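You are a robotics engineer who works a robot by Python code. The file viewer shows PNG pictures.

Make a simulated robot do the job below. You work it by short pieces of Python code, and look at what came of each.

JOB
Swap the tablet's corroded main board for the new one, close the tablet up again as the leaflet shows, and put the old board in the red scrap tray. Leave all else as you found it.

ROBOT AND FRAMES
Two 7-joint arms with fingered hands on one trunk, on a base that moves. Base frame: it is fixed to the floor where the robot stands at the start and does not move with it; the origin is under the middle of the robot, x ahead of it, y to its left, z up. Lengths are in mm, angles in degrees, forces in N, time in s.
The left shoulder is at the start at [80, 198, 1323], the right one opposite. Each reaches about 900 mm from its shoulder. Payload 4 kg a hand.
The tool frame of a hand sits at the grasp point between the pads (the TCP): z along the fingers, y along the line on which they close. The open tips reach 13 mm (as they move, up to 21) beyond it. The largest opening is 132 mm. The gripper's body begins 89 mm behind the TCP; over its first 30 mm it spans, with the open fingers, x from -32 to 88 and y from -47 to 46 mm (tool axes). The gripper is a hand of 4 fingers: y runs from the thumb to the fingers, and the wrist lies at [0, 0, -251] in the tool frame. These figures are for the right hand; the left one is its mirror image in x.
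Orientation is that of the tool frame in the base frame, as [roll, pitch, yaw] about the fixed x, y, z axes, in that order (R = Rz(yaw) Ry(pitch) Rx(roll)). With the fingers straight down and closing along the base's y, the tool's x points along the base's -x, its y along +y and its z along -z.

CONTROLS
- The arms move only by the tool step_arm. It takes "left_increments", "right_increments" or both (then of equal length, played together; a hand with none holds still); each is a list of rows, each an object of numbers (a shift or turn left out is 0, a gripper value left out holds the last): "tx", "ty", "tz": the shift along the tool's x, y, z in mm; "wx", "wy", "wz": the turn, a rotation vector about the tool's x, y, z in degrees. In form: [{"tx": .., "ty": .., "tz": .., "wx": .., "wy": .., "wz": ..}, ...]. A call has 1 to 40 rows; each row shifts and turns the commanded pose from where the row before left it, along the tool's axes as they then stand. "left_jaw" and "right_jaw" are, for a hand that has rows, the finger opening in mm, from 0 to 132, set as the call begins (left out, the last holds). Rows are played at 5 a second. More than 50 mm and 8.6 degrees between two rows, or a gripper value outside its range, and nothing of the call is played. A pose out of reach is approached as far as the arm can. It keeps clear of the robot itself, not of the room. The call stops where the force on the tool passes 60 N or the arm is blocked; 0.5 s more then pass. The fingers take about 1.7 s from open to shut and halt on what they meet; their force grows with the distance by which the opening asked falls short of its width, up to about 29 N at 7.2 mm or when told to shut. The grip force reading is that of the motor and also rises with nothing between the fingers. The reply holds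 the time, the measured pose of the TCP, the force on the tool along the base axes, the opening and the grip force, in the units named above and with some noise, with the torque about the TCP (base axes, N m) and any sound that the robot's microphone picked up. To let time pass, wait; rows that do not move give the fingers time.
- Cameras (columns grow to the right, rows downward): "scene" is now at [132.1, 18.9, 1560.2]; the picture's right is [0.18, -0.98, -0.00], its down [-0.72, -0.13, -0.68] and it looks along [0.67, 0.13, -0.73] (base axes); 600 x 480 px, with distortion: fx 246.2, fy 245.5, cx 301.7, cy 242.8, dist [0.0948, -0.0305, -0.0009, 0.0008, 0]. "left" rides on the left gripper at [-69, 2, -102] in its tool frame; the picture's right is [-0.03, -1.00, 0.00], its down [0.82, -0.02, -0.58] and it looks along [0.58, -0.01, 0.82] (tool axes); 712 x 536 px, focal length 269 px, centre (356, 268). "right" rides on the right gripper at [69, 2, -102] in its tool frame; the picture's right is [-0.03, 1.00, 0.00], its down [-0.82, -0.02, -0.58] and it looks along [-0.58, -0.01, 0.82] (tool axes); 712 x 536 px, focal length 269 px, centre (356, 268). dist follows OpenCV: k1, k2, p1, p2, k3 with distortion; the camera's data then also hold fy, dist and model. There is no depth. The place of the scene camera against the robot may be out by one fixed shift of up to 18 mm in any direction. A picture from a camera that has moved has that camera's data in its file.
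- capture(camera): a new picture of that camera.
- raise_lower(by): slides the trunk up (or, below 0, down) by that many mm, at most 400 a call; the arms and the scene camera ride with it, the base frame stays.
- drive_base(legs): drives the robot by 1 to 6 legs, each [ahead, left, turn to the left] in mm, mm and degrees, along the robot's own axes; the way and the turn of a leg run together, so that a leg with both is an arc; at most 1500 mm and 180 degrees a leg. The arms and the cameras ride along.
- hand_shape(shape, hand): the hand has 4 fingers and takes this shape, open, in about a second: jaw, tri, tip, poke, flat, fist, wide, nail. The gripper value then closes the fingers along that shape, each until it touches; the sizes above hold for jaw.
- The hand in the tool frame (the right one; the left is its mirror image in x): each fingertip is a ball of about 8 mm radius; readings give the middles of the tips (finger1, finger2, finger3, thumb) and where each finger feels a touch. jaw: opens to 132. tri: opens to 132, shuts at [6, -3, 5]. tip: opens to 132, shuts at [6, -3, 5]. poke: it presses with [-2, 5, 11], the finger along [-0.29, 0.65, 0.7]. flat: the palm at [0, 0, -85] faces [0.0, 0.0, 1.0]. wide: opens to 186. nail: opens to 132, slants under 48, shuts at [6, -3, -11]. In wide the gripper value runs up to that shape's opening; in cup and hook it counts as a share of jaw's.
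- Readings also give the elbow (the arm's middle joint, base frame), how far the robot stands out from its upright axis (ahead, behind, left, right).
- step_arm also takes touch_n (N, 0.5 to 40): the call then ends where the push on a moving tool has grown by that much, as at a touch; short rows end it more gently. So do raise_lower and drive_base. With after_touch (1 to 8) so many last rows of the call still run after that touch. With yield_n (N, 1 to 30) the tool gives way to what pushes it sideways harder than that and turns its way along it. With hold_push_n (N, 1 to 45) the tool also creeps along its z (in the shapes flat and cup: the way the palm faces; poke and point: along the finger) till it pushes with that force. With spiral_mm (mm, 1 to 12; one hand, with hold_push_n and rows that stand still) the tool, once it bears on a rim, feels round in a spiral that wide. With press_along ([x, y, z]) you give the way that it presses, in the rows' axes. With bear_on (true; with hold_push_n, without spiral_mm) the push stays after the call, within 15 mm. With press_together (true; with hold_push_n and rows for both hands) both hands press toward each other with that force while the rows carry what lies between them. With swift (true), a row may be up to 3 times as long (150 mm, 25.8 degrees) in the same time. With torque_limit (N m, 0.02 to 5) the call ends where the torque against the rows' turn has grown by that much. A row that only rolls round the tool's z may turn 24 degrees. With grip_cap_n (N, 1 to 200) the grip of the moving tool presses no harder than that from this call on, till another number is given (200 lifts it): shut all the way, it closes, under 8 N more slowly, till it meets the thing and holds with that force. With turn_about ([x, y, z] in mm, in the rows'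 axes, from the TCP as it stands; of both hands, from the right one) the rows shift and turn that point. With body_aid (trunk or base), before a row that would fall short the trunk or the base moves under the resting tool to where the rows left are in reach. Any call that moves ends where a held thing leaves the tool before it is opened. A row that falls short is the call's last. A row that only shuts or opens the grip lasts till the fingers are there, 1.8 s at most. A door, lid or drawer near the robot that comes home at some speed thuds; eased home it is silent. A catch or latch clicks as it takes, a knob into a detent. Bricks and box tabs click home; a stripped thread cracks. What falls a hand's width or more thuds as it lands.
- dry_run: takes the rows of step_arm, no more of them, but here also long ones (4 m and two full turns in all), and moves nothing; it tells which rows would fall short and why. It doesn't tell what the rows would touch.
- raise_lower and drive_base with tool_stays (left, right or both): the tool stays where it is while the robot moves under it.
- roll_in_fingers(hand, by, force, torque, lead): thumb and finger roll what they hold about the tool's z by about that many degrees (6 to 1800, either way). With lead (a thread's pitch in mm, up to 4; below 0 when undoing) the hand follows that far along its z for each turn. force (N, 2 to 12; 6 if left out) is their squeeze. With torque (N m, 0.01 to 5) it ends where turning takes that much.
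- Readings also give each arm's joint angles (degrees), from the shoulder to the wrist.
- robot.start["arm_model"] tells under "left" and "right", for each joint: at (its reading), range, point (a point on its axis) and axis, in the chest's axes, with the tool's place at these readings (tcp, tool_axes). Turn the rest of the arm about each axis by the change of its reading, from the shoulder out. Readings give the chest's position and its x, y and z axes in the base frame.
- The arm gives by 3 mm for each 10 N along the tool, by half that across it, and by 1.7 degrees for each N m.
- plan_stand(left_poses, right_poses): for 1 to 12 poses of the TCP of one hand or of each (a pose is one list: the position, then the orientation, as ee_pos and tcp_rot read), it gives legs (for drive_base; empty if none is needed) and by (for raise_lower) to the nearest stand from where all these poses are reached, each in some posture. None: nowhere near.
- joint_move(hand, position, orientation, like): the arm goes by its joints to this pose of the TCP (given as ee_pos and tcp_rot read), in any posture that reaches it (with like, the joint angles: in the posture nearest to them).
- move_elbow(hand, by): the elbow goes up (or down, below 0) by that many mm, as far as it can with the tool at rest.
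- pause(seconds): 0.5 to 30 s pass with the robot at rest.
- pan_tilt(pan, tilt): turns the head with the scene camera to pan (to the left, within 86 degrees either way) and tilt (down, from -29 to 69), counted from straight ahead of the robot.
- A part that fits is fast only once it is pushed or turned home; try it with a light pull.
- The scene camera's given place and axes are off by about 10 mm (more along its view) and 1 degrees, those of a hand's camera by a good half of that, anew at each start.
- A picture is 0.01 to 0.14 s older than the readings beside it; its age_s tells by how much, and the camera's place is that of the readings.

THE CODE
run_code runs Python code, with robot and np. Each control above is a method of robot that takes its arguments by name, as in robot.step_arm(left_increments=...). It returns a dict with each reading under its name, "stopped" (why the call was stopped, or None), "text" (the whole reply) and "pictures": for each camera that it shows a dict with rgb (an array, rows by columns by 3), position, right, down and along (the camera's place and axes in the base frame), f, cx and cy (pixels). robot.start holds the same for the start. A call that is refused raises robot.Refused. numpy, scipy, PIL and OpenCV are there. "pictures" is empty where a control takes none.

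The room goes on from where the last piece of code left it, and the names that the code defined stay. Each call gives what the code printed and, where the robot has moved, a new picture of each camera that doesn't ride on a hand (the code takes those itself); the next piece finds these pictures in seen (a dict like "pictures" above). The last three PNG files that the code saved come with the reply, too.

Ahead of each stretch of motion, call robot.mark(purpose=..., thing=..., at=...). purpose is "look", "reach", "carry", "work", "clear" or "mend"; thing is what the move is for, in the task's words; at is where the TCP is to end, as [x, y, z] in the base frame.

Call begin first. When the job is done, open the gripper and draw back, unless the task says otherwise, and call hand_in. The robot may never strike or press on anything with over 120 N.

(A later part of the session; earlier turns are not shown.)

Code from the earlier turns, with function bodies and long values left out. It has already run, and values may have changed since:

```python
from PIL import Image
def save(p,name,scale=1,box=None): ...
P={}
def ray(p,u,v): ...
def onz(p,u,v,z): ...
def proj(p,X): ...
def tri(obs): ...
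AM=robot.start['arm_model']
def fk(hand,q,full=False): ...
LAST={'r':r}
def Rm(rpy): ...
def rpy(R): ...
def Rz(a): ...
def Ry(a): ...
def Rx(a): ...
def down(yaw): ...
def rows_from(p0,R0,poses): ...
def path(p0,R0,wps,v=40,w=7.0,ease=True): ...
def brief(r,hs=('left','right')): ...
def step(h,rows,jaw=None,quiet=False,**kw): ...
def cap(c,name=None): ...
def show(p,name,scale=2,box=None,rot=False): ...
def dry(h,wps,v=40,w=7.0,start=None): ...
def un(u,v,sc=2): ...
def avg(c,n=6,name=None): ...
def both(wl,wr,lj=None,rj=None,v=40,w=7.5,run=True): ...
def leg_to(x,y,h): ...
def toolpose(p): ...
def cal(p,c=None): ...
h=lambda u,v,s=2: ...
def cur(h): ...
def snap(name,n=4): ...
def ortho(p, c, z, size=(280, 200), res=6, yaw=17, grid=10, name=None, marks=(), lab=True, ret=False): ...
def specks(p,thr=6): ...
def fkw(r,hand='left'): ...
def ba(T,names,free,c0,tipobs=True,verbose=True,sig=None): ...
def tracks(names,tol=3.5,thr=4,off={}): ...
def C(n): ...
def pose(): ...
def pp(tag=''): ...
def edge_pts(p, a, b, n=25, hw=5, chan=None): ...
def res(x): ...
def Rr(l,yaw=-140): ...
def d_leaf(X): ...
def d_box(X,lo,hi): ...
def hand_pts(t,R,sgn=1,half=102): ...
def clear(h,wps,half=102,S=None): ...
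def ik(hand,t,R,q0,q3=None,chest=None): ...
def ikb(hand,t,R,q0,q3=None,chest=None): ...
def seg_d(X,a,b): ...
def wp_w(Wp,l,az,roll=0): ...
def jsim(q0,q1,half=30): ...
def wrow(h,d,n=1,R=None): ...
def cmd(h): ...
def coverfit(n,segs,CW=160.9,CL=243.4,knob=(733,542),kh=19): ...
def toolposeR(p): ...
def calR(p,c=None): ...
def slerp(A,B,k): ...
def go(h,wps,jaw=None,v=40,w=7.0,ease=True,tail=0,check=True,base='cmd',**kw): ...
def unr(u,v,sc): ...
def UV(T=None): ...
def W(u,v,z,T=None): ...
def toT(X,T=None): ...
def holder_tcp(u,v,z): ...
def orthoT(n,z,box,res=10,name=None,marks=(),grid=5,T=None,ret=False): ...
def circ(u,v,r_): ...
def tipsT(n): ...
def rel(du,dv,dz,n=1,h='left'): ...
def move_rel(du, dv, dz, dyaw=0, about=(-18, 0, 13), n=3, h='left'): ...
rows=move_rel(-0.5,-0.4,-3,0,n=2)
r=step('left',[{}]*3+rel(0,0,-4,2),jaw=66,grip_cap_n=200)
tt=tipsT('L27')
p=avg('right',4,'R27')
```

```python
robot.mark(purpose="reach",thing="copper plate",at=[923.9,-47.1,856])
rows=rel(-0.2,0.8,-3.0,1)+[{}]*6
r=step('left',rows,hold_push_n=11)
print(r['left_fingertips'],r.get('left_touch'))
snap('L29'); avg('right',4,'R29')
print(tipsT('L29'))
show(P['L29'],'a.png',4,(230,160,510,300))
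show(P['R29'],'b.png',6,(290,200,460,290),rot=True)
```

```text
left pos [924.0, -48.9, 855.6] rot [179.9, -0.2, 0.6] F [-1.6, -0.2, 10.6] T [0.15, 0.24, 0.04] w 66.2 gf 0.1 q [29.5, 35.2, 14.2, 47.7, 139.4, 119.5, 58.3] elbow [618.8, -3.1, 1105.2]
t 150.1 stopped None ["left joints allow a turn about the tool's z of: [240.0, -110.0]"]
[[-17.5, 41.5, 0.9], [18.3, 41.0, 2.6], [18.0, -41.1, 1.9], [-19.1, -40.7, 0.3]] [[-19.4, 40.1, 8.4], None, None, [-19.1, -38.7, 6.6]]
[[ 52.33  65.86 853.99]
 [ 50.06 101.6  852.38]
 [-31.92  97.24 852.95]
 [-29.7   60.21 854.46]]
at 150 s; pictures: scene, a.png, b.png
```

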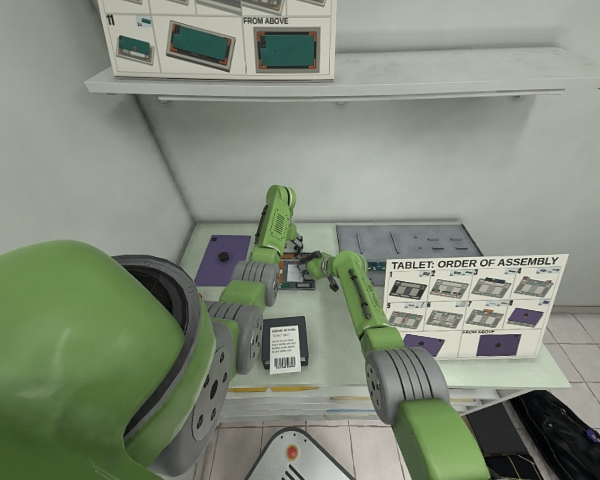

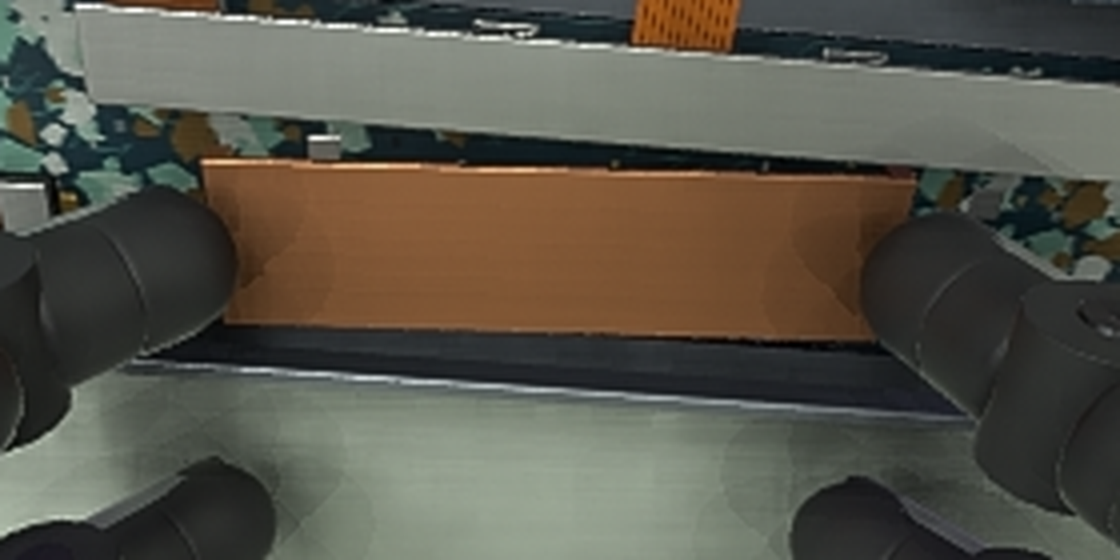

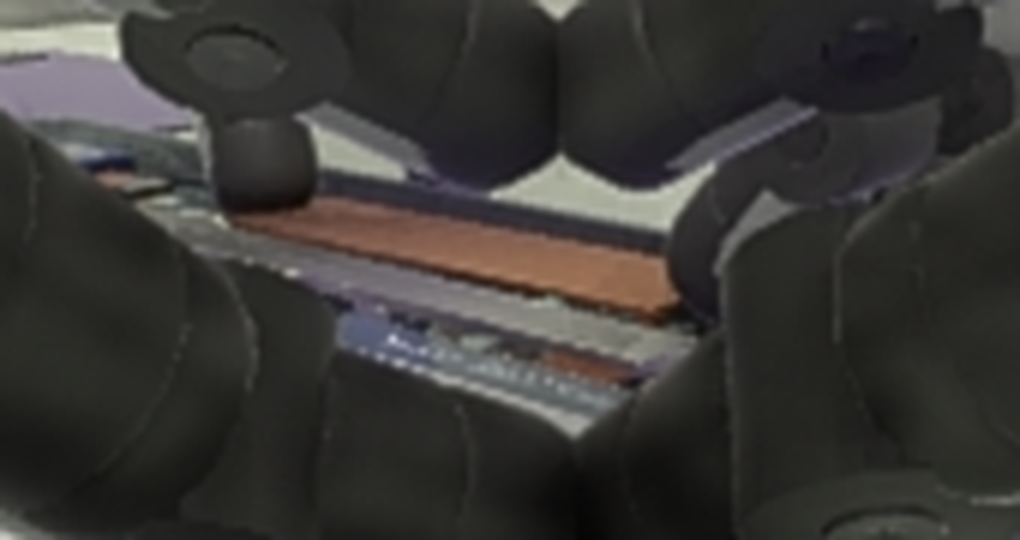

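```python
robot.mark(purpose="reach",thing="copper plate",at=[924,-48.9,855])
r=step('left',[{}]*6,jaw=45,hold_push_n=10,grip_cap_n=8)
print(r['left_fingertips'],r.get('left_touch'))
snap('L30'); avg('right',4,'R30')
print(tipsT('L30'))
show(P['L30'],'a.png',4,(230,160,510,300))
show(P['R30'],'b.png',6,(290,200,460,290),rot=True)
```

```text
left pos [924.2, -48.1, 852.7] rot [179.8, -0.2, 0.6] F [0.1, 1.2, 7.1] T [0.09, 0.16, 0.0] w 58.0 gf 7.8 q [29.6, 35.0, 14.2, 47.9, 139.6, 119.4, 58.3] elbow [619.2, -5.0, 1105.0]
t 151.7 stopped None ["left joints allow a turn about the tool's z of: [240.0, -110.0]"]
[[-17.4, 38.3, -2.4], [17.8, 24.8, -4.8], [17.4, -26.5, -5.0], [-18.7, -37.2, -3.0]] [[-16.6, 38.5, 5.8], None, None, [-21.4, -38.1, 4.8]]
[[ 49.5   66.86 854.83]
 [ 34.28 101.35 857.28]
 [-16.94  98.44 857.24]
 [-25.85  61.86 855.08]]
at 152 s; pictures: scene, a.png, b.png
```

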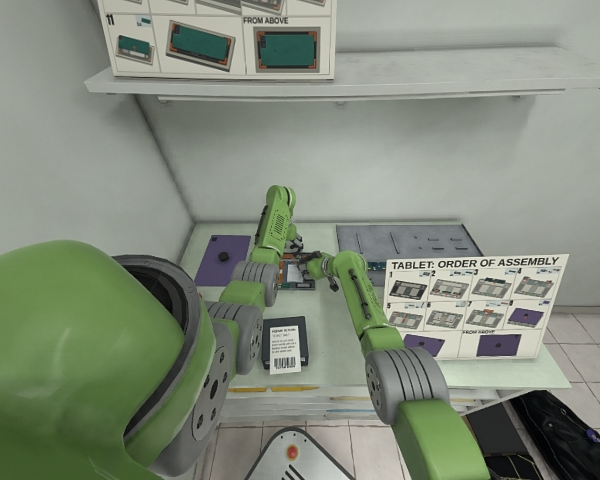

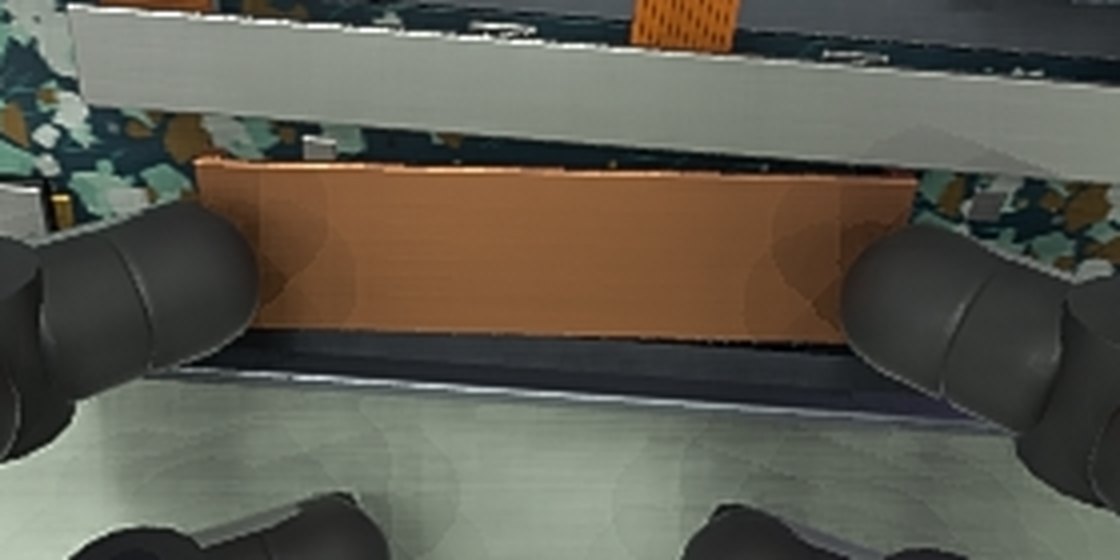

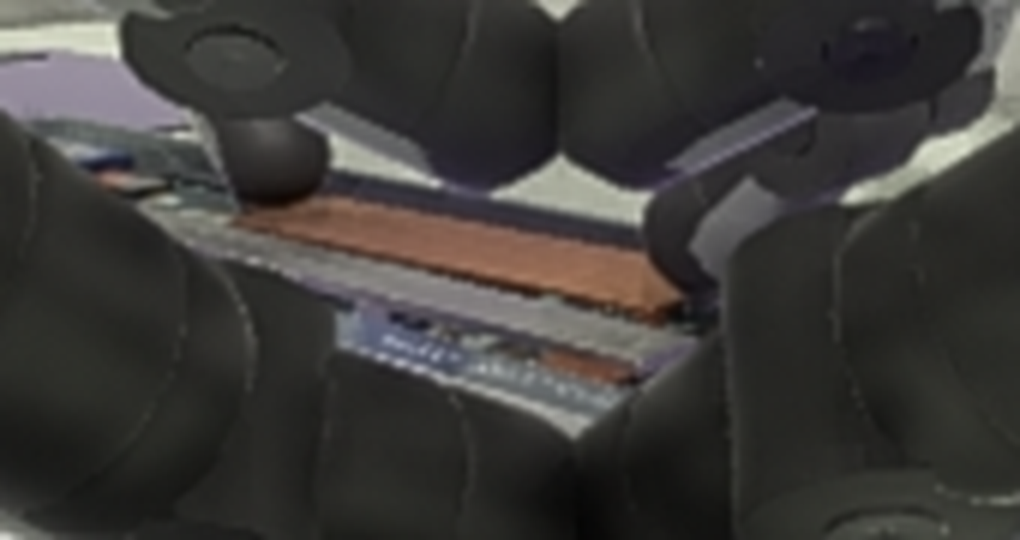

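```python
robot.mark(purpose="carry",thing="copper plate",at=[924,-48.5,864])
print(cmd('left'))
r=step('left',rel(0,0,3,2)+rel(0,0,8,2)+[{}],grip_cap_n=10)
print(r['left_fingertips'],r.get('left_touch'))
snap('L31'); avg('right',4,'R31')
print(tipsT('L31'))
show(P['L31'],'a.png',4,(230,160,510,300))
show(P['R31'],'b.png',6,(290,200,460,290),rot=True)
```

```text
[923.49 -47.91 849.2 ]
left pos [924.1, -48.2, 861.3] rot [179.7, -0.1, 0.6] F [-0.3, -1.0, -0.4] T [0.0, -0.01, 0.02] w 44.2 gf 5.2 q [29.6, 34.5, 15.3, 48.5, 138.6, 121.2, 57.2] elbow [616.5, -5.4, 1104.5]
t 153.2 stopped None ["left joints allow a turn about the tool's z of: [240.0, -110.0]"]
[[-18.2, 41.3, -8.4], [18.0, 19.3, -13.5], [18.2, -19.1, -15.0], [-19.2, -37.9, -7.6]] [[-15.6, 39.7, 0.6], None, None, [-21.4, -35.7, -0.5]]
[[ 51.42  66.95 868.65]
 [ 27.74 102.07 873.78]
 [-10.63 100.49 875.06]
 [-27.64  62.3  867.39]]
at 153 s; pictures: scene, a.png, b.png
```

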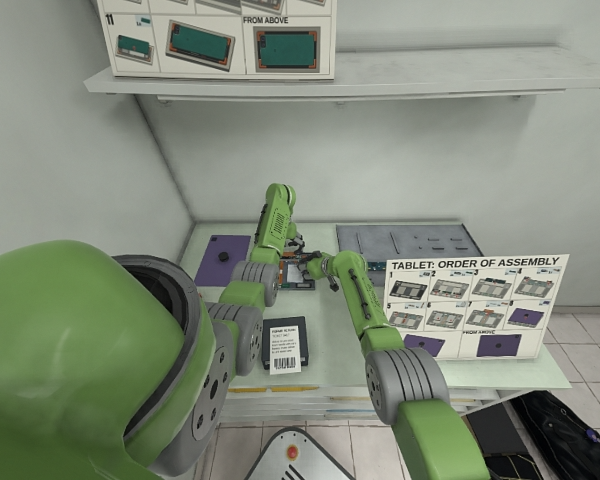

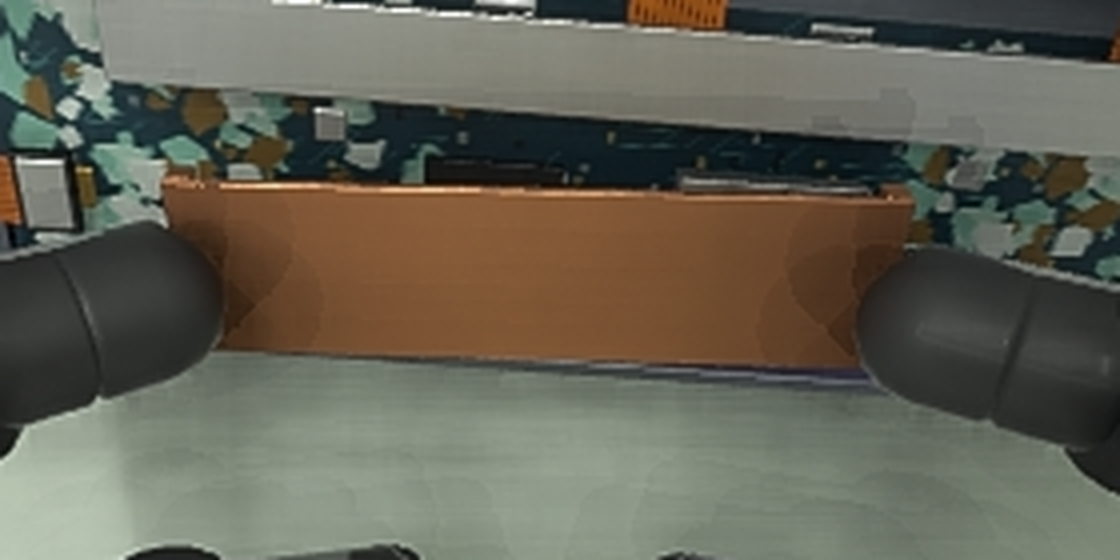

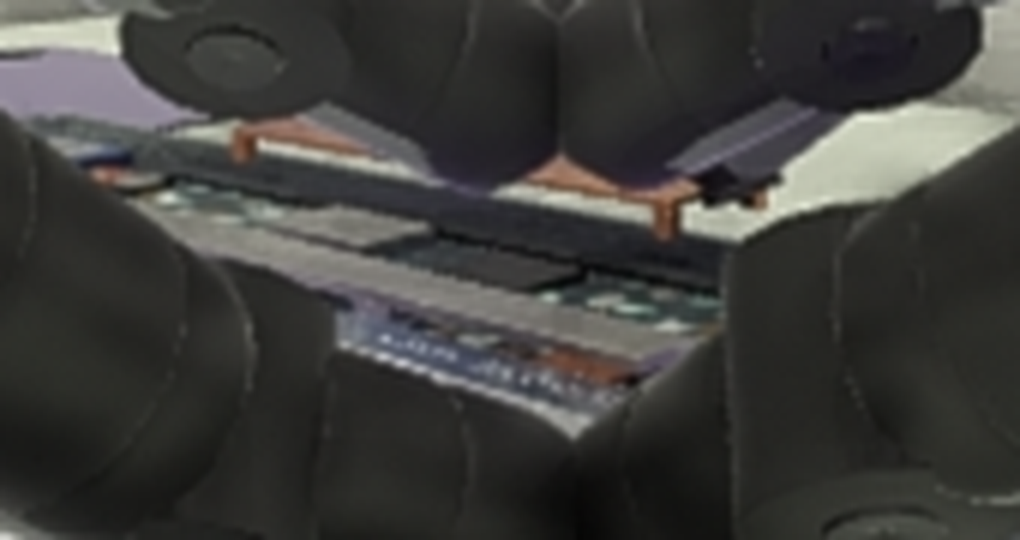

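```python
show(P['scene'],'a.png',2)
show(P['S3'],'b.png',2)
show(P['L31'],'c.png',2)
```

```text
at 153 s; pictures: a.png, b.png, c.png
```

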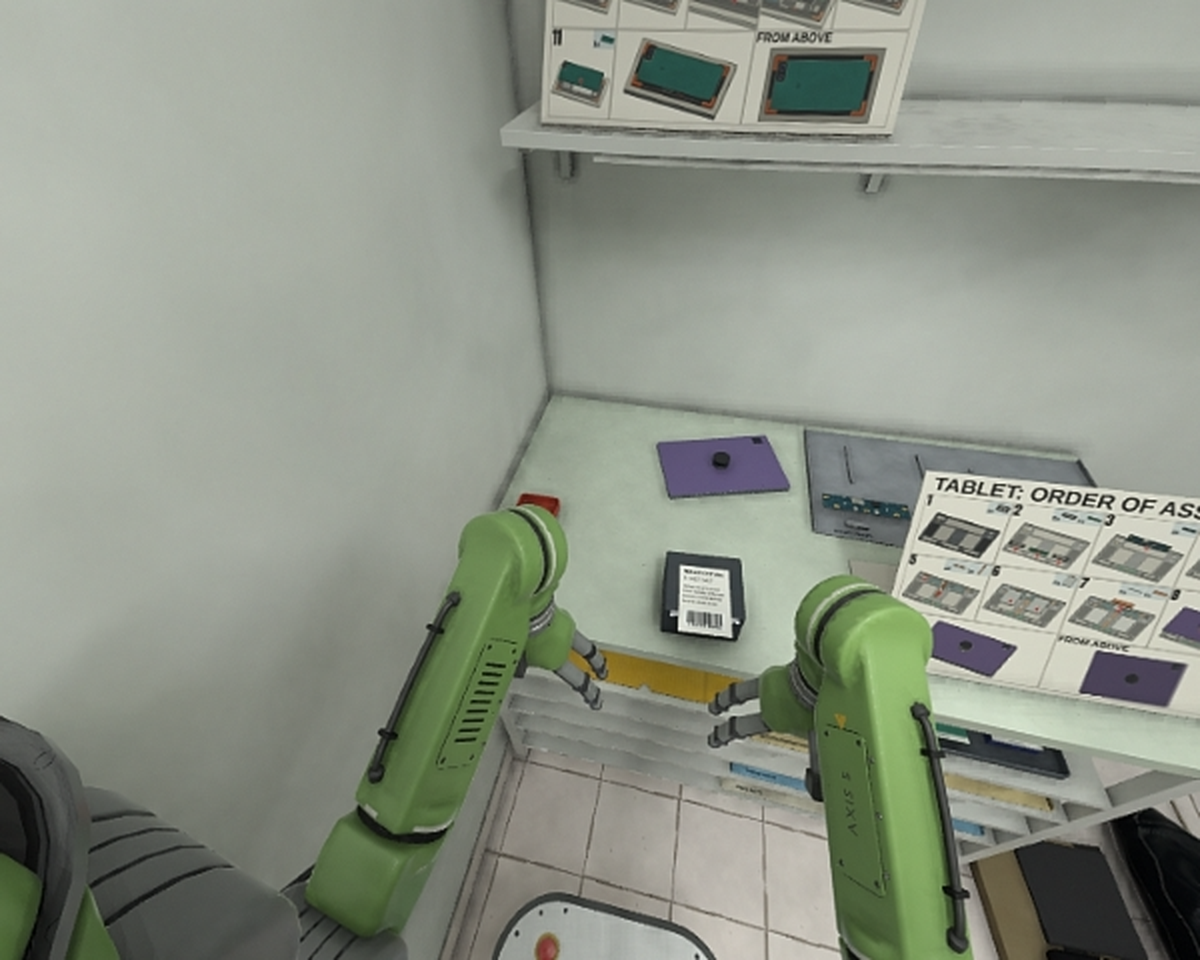

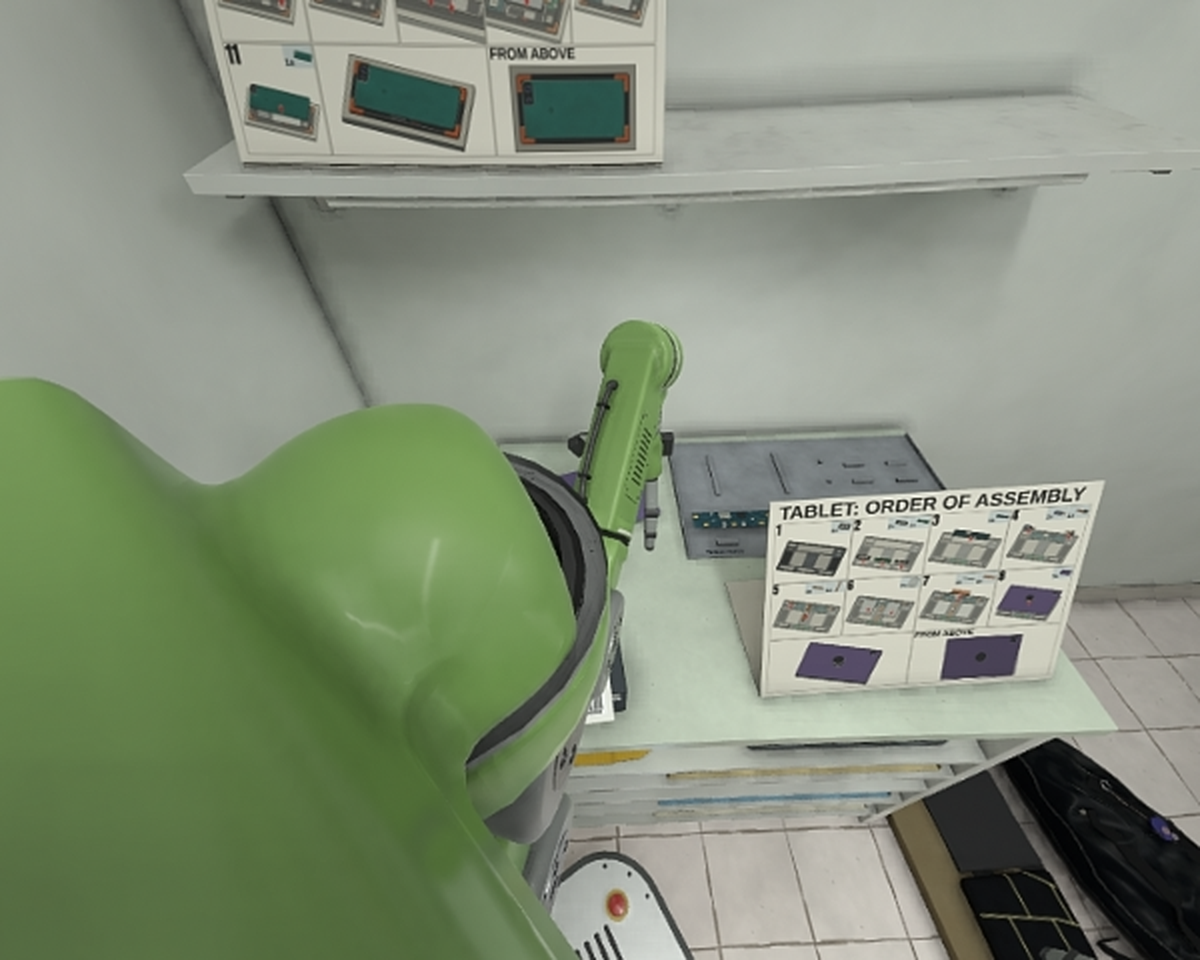

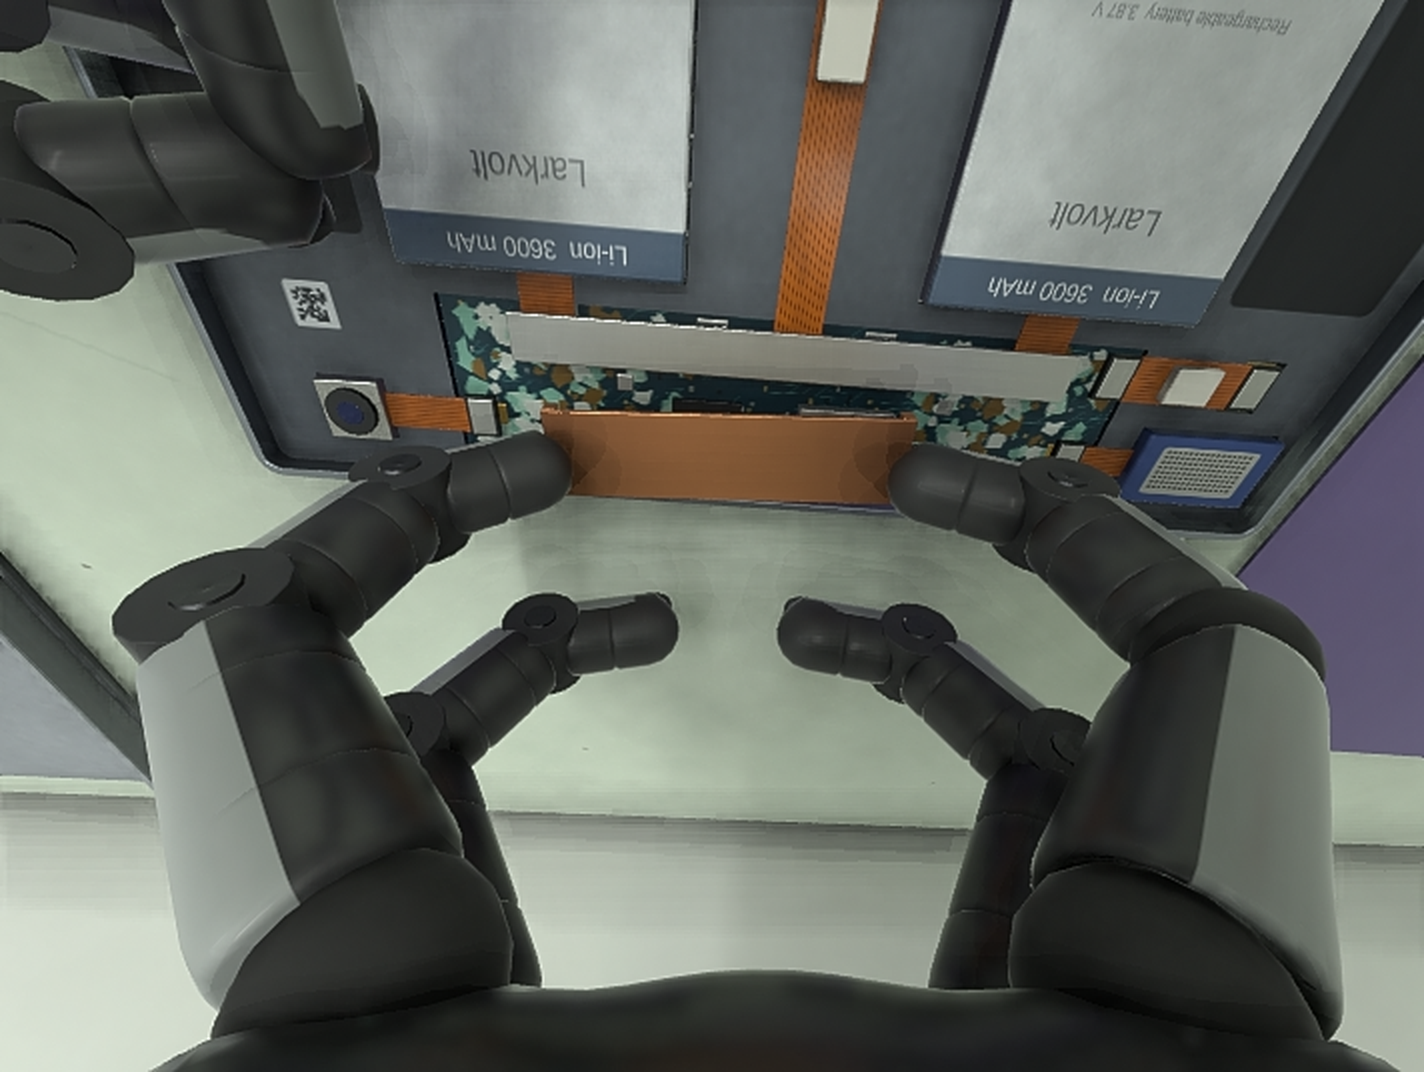

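```python
q0=LAST['r']['left_joint angles']
for (x,y,yaw) in [(620,120,0),(580,120,0),(560,150,0),(560,80,0),(540,110,-92),(570,110,-92),(600,110,-92),(700,-30,0),(720,-40,-92),(700,130,0)]:
    t=np.array([x,y,845.]); q,e=ikb('left',t,down(yaw),q0)
    p0,R0=cur('left')
    rows=rows_from(p0,R0,path(p0,R0,[(p0+[-20,20,35],None),(t+[0,0,35],down(yaw)),(t,None)],60,10))
    tx=robot.dry_run(left_increments=rows)['text']
    print(x,y,yaw,q.round(0),round(e,1),tx[:200].replace('\n',' | '))
print(AM['left']['range'])
```

```text
620 120 0 [ 57. -36.  44. 102. 125. 142.  15.] 0.0 every row is in reach | left fingertips at the last pose, as now bent (base frame): [[599.0, 78.0, 853.0], [635.0, 100.0, 859.0], [635.0, 138.0, 860.0], [598.0, 157.0, 853.0]]
580 120 0 [ 61. -41.  41. 110. 126. 141.  13.] 0.0 every row is in reach | left fingertips at the last pose, as now bent (base frame): [[559.0, 78.0, 853.0], [595.0, 100.0, 859.0], [595.0, 138.0, 861.0], [558.0, 157.0, 854.0]]
560 150 0 [ 70. -43.  42. 110. 126. 140.   4.] 0.0 every row is in reach | left fingertips at the last pose, as now bent (base frame): [[539.0, 108.0, 853.0], [575.0, 130.0, 859.0], [575.0, 168.0, 860.0], [538.0, 187.0, 853.0]]
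560 80 0 [ 52. -44.  35. 118. 126. 140.  22.] 0.0 every row is in reach | left fingertips at the last pose, as now bent (base frame): [[539.0, 38.0, 853.0], [575.0, 60.0, 859.0], [575.0, 98.0, 860.0], [538.0, 117.0, 853.0]]
540 110 -92 [ 63. -56.  49. 111. 133. 131. -74.] 0.0 every row is in reach | left fingertips at the last pose, as now bent (base frame): [[497.0, 128.0, 854.0], [517.0, 91.0, 860.0], [555.0, 90.0, 861.0], [576.0, 127.0, 854.0]]
570 110 -92 [ 59. -52.  53. 104. 132. 132. -72.] 0.0 every row is in reach | left fingertips at the last pose, as now bent (base frame): [[527.0, 128.0, 854.0], [547.0, 92.0, 860.0], [585.0, 90.0, 860.0], [606.0, 127.0, 854.0]]
600 110 -92 [ 57. -48.  56.  97. 131. 133. -70.] 0.0 every row is in reach | left fingertips at the last pose, as now bent (base frame): [[557.0, 128.0, 853.0], [578.0, 92.0, 859.0], [615.0, 91.0, 860.0], [636.0, 127.0, 853.0]]
700 -30 0 [ 27. -20.  40.  91. 123. 144.  44.] 0.0 every row is in reach | left fingertips at the last pose, as now bent (base frame): [[680.0, -72.0, 853.0], [715.0, -50.0, 859.0], [715.0, -12.0, 860.0], [678.0, 7.0, 853.0]]
720 -40 -92 [ 26. -24.  55.  75. 130. 135. -40.] 0.0 every row is in reach | left fingertips at the last pose, as now bent (base frame): [[677.0, -21.0, 853.0], [698.0, -58.0, 859.0], [736.0, -59.0, 860.0], [756.0, -23.0, 853.0]]
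700 130 0 [ 54. -21.  45.  86. 125. 141.  18.] 0.0 every row is in reach | left fingertips at the last pose, as now bent (base frame): [[679.0, 88.0, 853.0], [715.0, 110.0, 859.0], [715.0, 148.0, 860.0], [678.0, 167.0, 853.0]]
[[-107.0, 107.0], [-66.0, 124.0], [-26.0, 95.0], [2.0, 147.0], [-164.0, 164.0], [-164.0, 164.0], [-172.0, 172.0]]
at 153 s; pictures: scene
```

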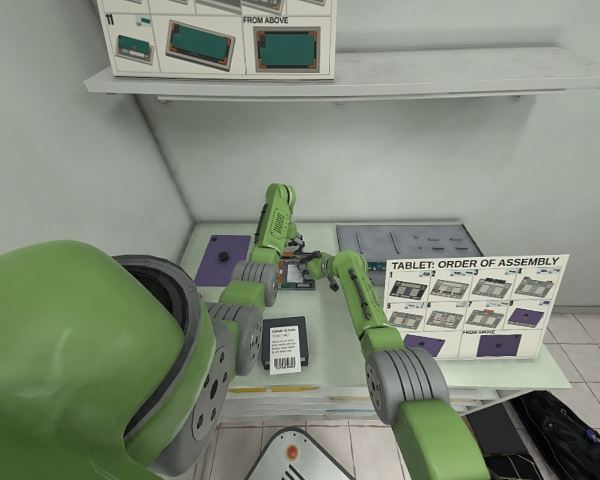

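```python
P['plate_held']=P['L31']
robot.mark(purpose="carry",thing="copper plate",at=[638,118,843.5])
p0=cmd('left')
r=go('left',[(p0+[-4,22,22],None),((860,50,895),None),((720,108,885),None),((640,118,864),None),((638,118,853),None)],v=32,tail=1)
print(r['left_fingertips'],r.get('left_touch'))
snap('L32'); show(P['L32'],'a.png',2)
```

```text
left pos [924.4, -47.6, 860.0] rot [179.7, -0.1, 0.6] F [0.3, -0.3, 0.0] T [0.0, 0.01, 0.0] w 42.1 gf 0.0 q [29.7, 34.3, 15.5, 48.7, 138.5, 121.4, 57.0] elbow [615.0, -2.2, 1102.4]
t 153.9 stopped stopped in row 2 (left hand): the held thing left the tool; the commanded pose is now the measured one ["left joints allow a turn about the tool's z of: [240.0, -110.0]", 'stopped in row 2 (left hand): the held thing left the tool; the commanded pose is now the measured one']
[[-18.0, 30.8, -11.9], [18.5, 29.7, -11.3], [17.9, -30.6, -11.1], [-17.4, -29.9, -11.5]] None
at 154 s; pictures: scene, a.png
```

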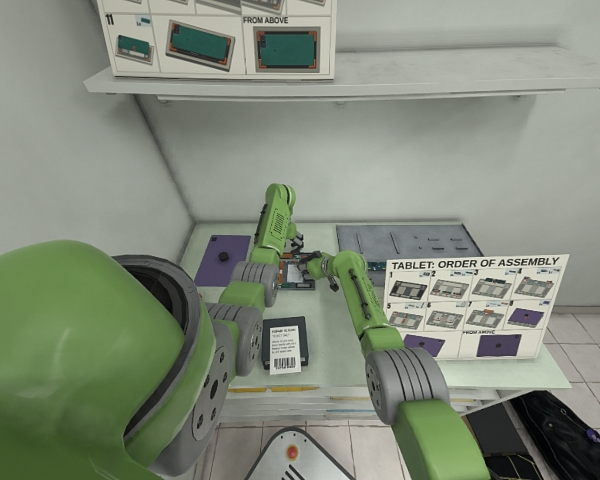

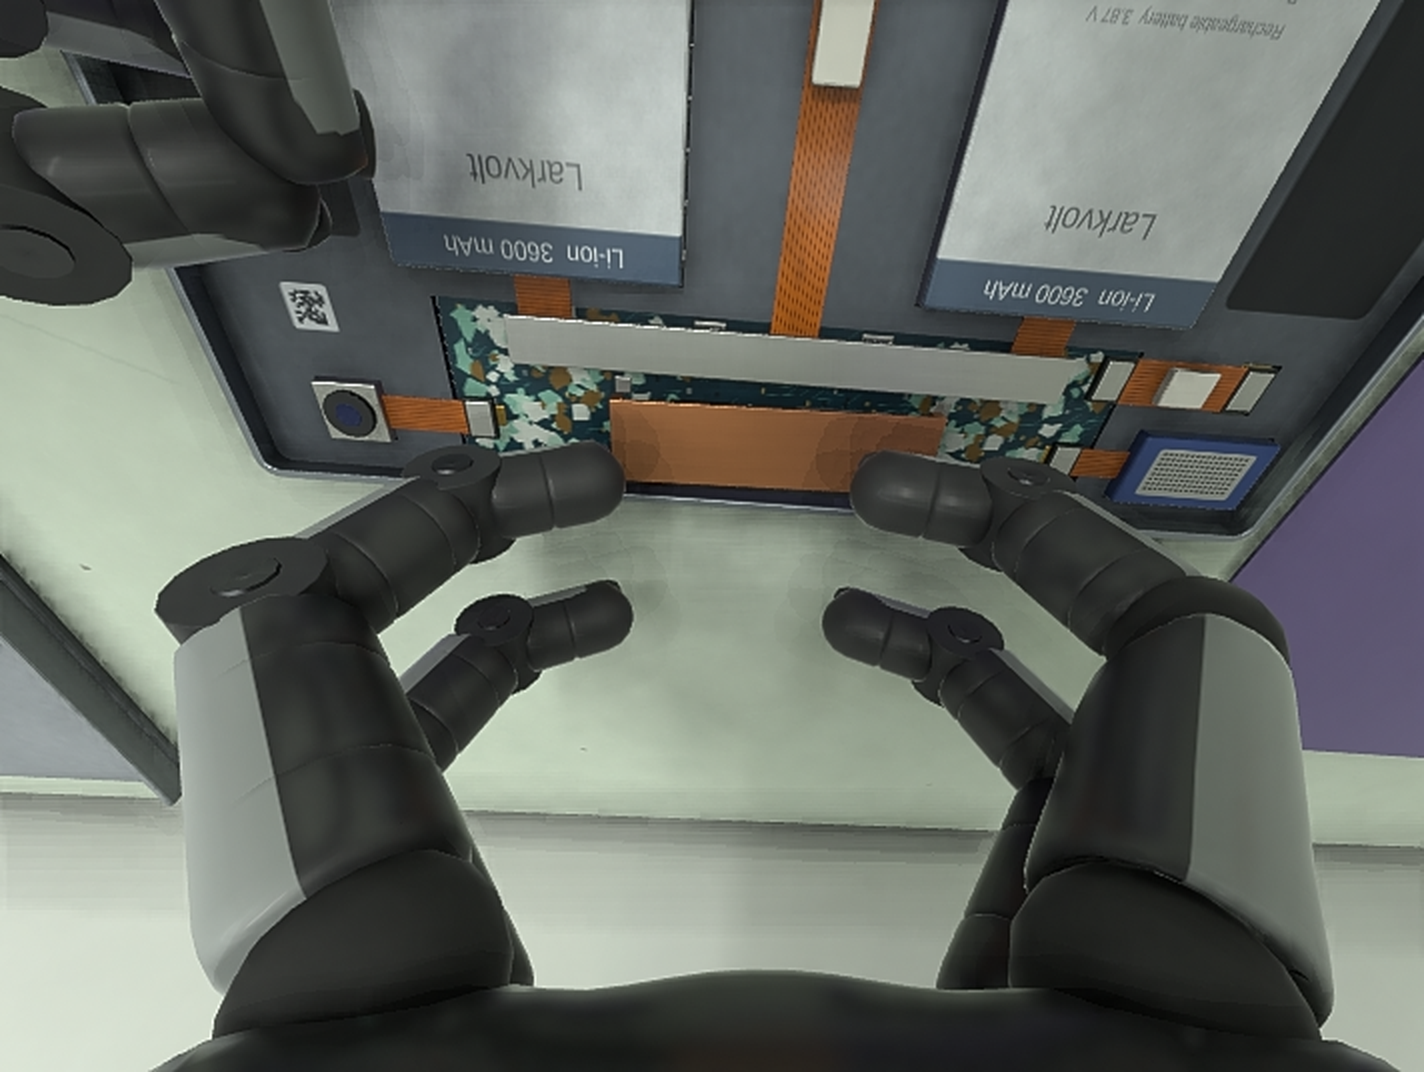

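```python
snap('L33',12); avg('right',12,'R33')
def enh(p,box,scale,file,rot=False,g=0.6):
    im=p['rgb'][box[1]:box[3],box[0]:box[2]].astype(float)/255
    im=(np.clip(im,0,1)**g*255).astype(np.uint8); im=Image.fromarray(im).resize((int((box[2]-box[0])*scale),int((box[3]-box[1])*scale)),Image.BICUBIC)
    if rot: im=im.rotate(180)
    im.save(file)
enh(P['L33'],(240,270,480,350),6,'a.png')
enh(P['R33'],(300,205,440,285),9,'b.png',rot=True)
orthoT('L33',848.3,(-80,80,30,90),8,'c.png',marks=[[(-37.3,52.5),(37.8,52.5),(37.8,72.4),(-37.3,72.4)]],grid=10)
print(tipsT('L33'))
```

```text
[[ 40.75  65.56 871.61]
 [ 37.89 101.97 871.11]
 [-22.31  98.45 870.55]
 [-19.9   63.22 870.86]]
at 154 s; pictures: a.png, b.png, c.png
```

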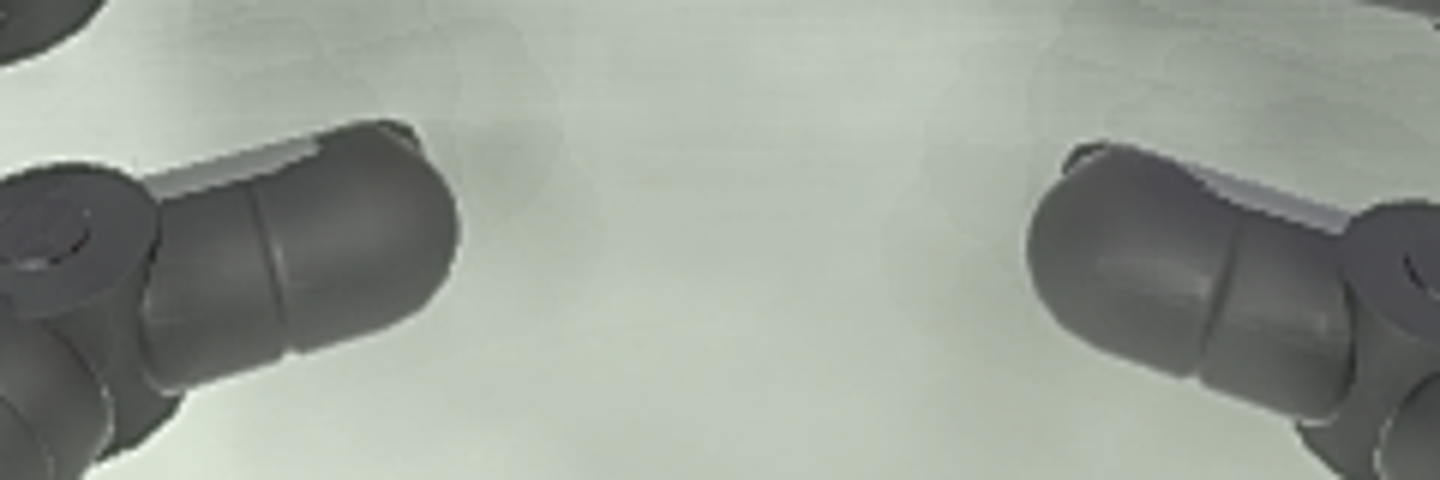

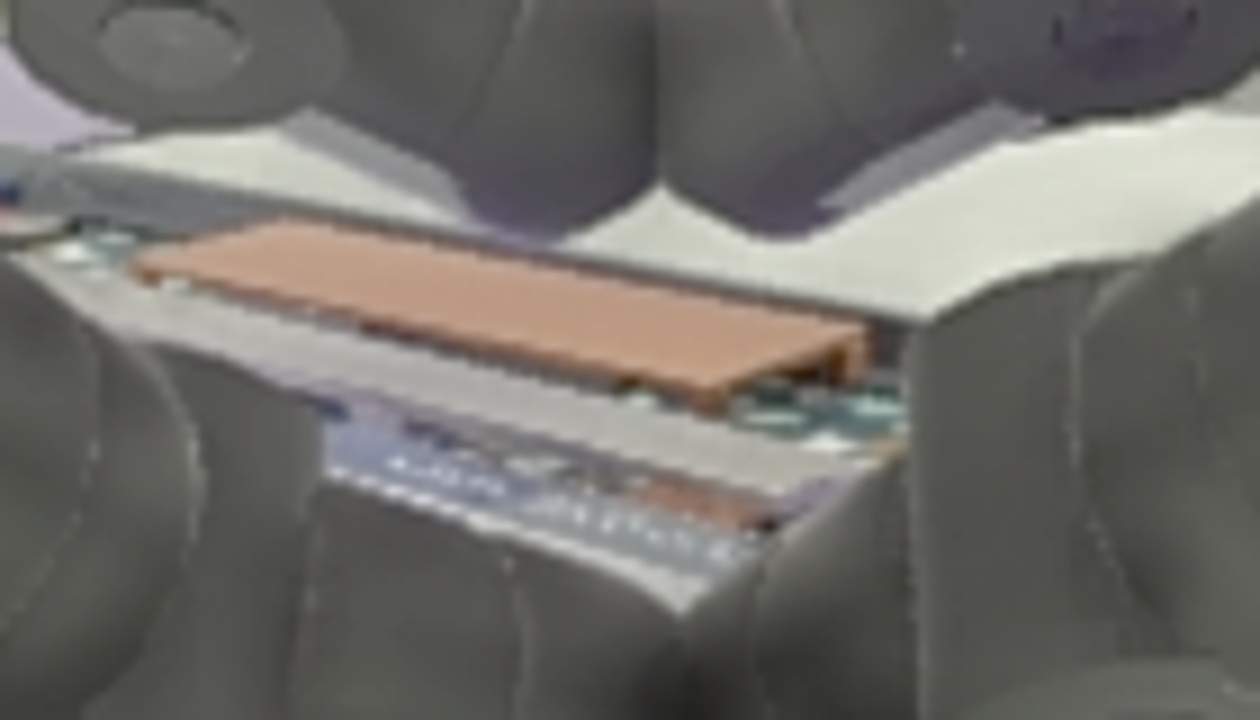

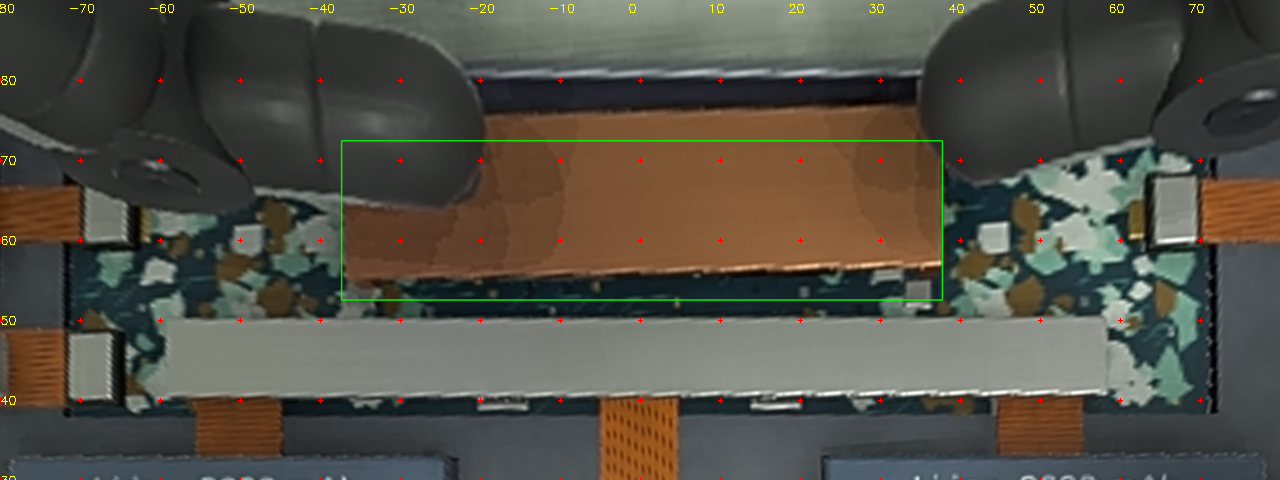

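```python
robot.mark(purpose="mend",thing="copper plate",at=[926,-38,856])
rows=move_rel(-10.3,1.3,1.5,-1.2,n=3)+[{}]
r=step('left',rows,jaw=66,grip_cap_n=200)
snap('L34'); print(tipsT('L34'))
orthoT('L34',848.3,(-80,80,30,90),8,'c.png',grid=10)
```

```text
left pos [925.6, -37.7, 861.1] rot [179.7, -0.3, -0.6] F [0.1, -0.2, 0.2] T [0.04, 0.0, -0.01] w 65.9 gf 0.1 q [30.7, 34.3, 15.8, 48.5, 138.5, 121.6, 54.9] elbow [617.8, -0.7, 1106.4]
t 155.1 stopped None ["left joints allow a turn about the tool's z of: [230.0, -120.0]"]
[[ 41.24  65.76 861.04]
 [ 40.35 102.25 861.31]
 [-41.61  99.82 860.28]
 [-39.64  63.77 860.43]]
at 155 s; pictures: scene, c.png
```

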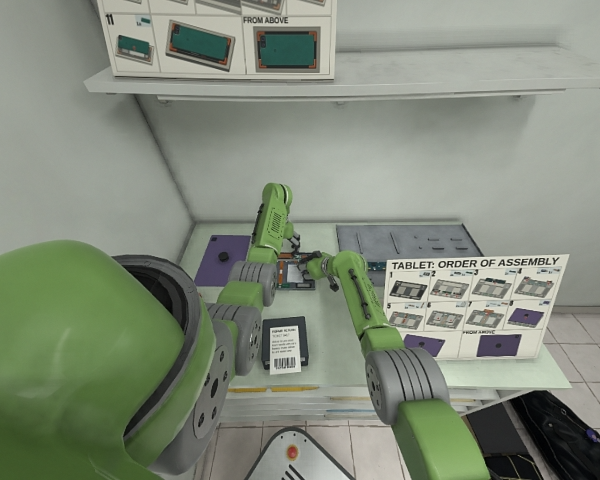

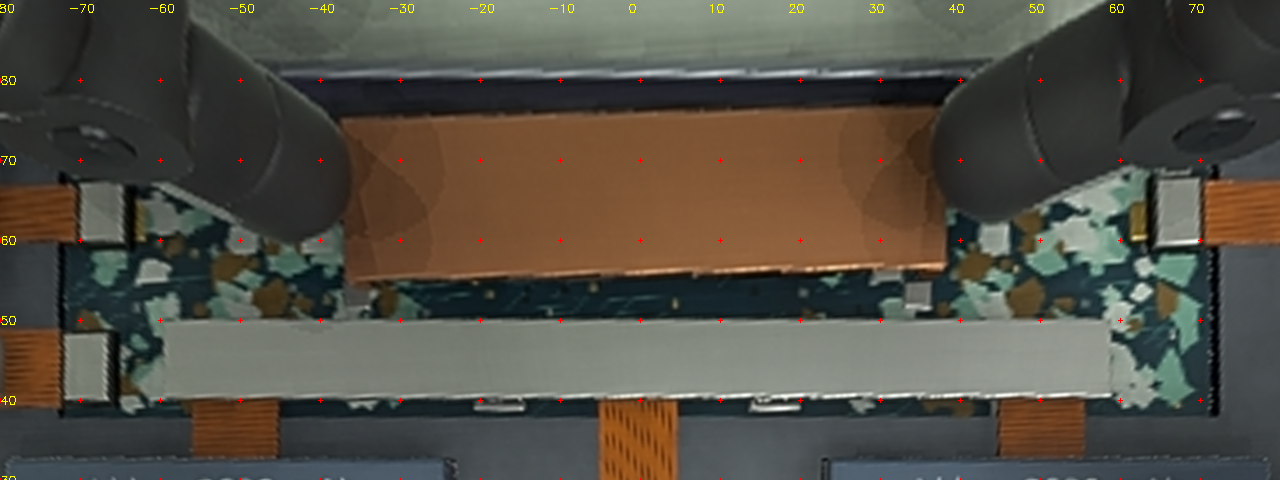

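```python
robot.mark(purpose="reach",thing="copper plate",at=[926.5,-37.5,853])
r=step('left',rel(-0.6,1.0,-3.0,1)+[{}]*6,hold_push_n=11); print(r['left_fingertips'],r.get('left_touch'))
r=step('left',[{}]*5,jaw=0,hold_push_n=10,grip_cap_n=8); print(r['left_fingertips'],r.get('left_touch'))
snap('L35'); print(tipsT('L35')); enh(P['L35'],(230,160,510,300),4,'a.png',g=0.8)
```

```text
left pos [927.9, -37.2, 855.0] rot [179.5, -0.1, -0.6] F [-2.5, 0.9, 10.3] T [-0.1, 0.23, -0.04] w 66.3 gf 0.1 q [30.8, 36.0, 13.8, 46.9, 140.2, 118.9, 56.3] elbow [621.6, 1.8, 1108.2]
t 157.0 stopped None ["left joints allow a turn about the tool's z of: [230.0, -110.0]", 'heard: snap']
[[-17.9, 41.5, 1.9], [18.2, 41.0, 0.6], [18.2, -41.0, 1.1], [-18.8, -42.1, 1.9]] [[-19.1, 39.0, 6.8], None, None, [-19.4, -38.8, 6.8]]
left pos [928.0, -36.9, 854.8] rot [179.8, -0.1, -0.5] F [-2.0, 2.3, 10.6] T [0.14, 0.25, -0.06] w 48.6 gf 0.1 q [30.7, 36.0, 13.8, 46.8, 139.9, 118.8, 56.4] elbow [622.9, 2.1, 1107.7]
t 158.5 stopped None ["left joints allow a turn about the tool's z of: [230.0, -110.0]"]
[[-18.0, 43.5, 1.7], [18.3, 21.9, -10.6], [18.0, -20.8, -10.7], [-19.2, -44.1, 1.3]] [[-19.4, 41.2, 8.5], None, None, [-19.4, -44.7, 10.6]]
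[[ 43.36  69.33 852.32]
 [ 20.67 104.98 864.56]
 [-22.   103.43 864.54]
 [-44.17  65.56 852.47]]
at 158 s; pictures: scene, a.png
```

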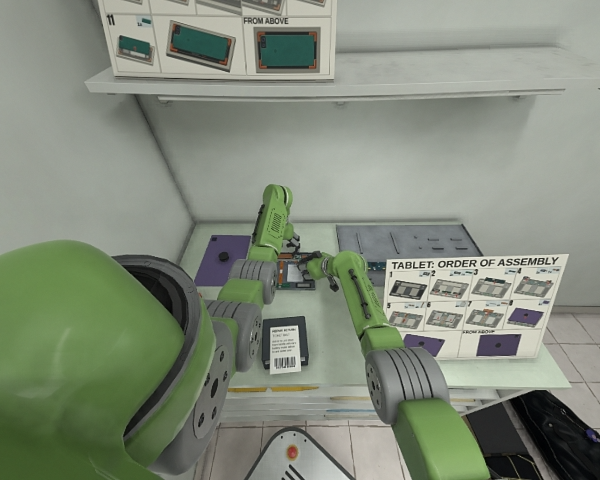

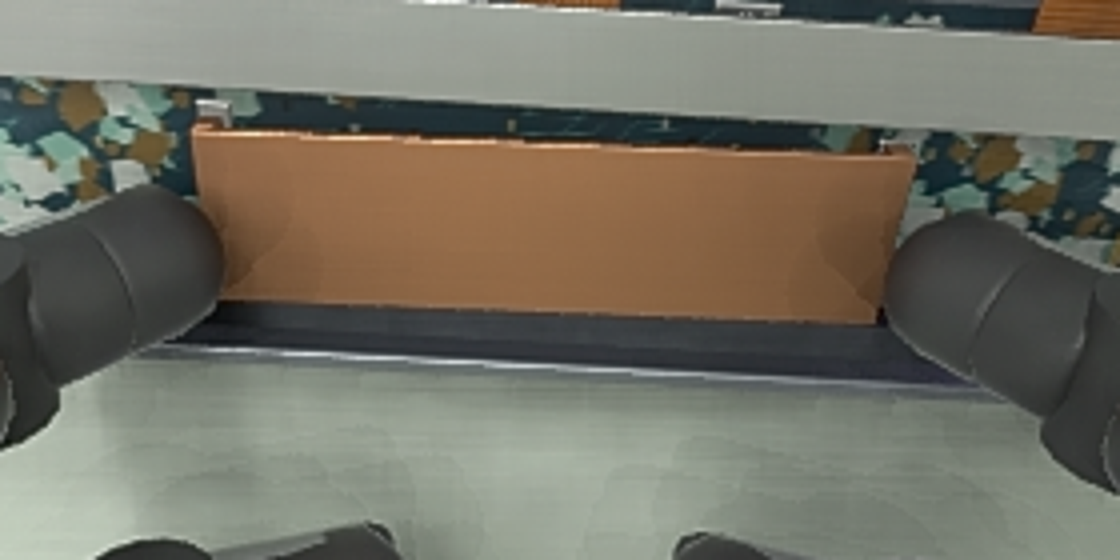

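```python
c=robot.capture(camera='left'); print(c.keys()); print(c['text'])
print(robot.dry_run(left_increments=[{}])['text'])
snap('L36'); orthoT('L36',848.3,(-80,80,30,90),8,'c.png',grid=10); show(P['L36'],'a.png',2)
avg('right',6,'R36'); enh(P['R36'],(300,205,440,285),9,'b.png',rot=True)
```

```text
dict_keys(['stopped', 'text', 'taken', 'pictures'])
taken
every row is in reach
left fingertips at the last pose, as now bent (base frame): [[909.0, -80.0, 849.0], [945.0, -60.0, 861.0], [945.0, -17.0, 861.0], [909.0, 7.0, 848.0]]
at 158 s; pictures: scene, c.png, a.png, b.png
```

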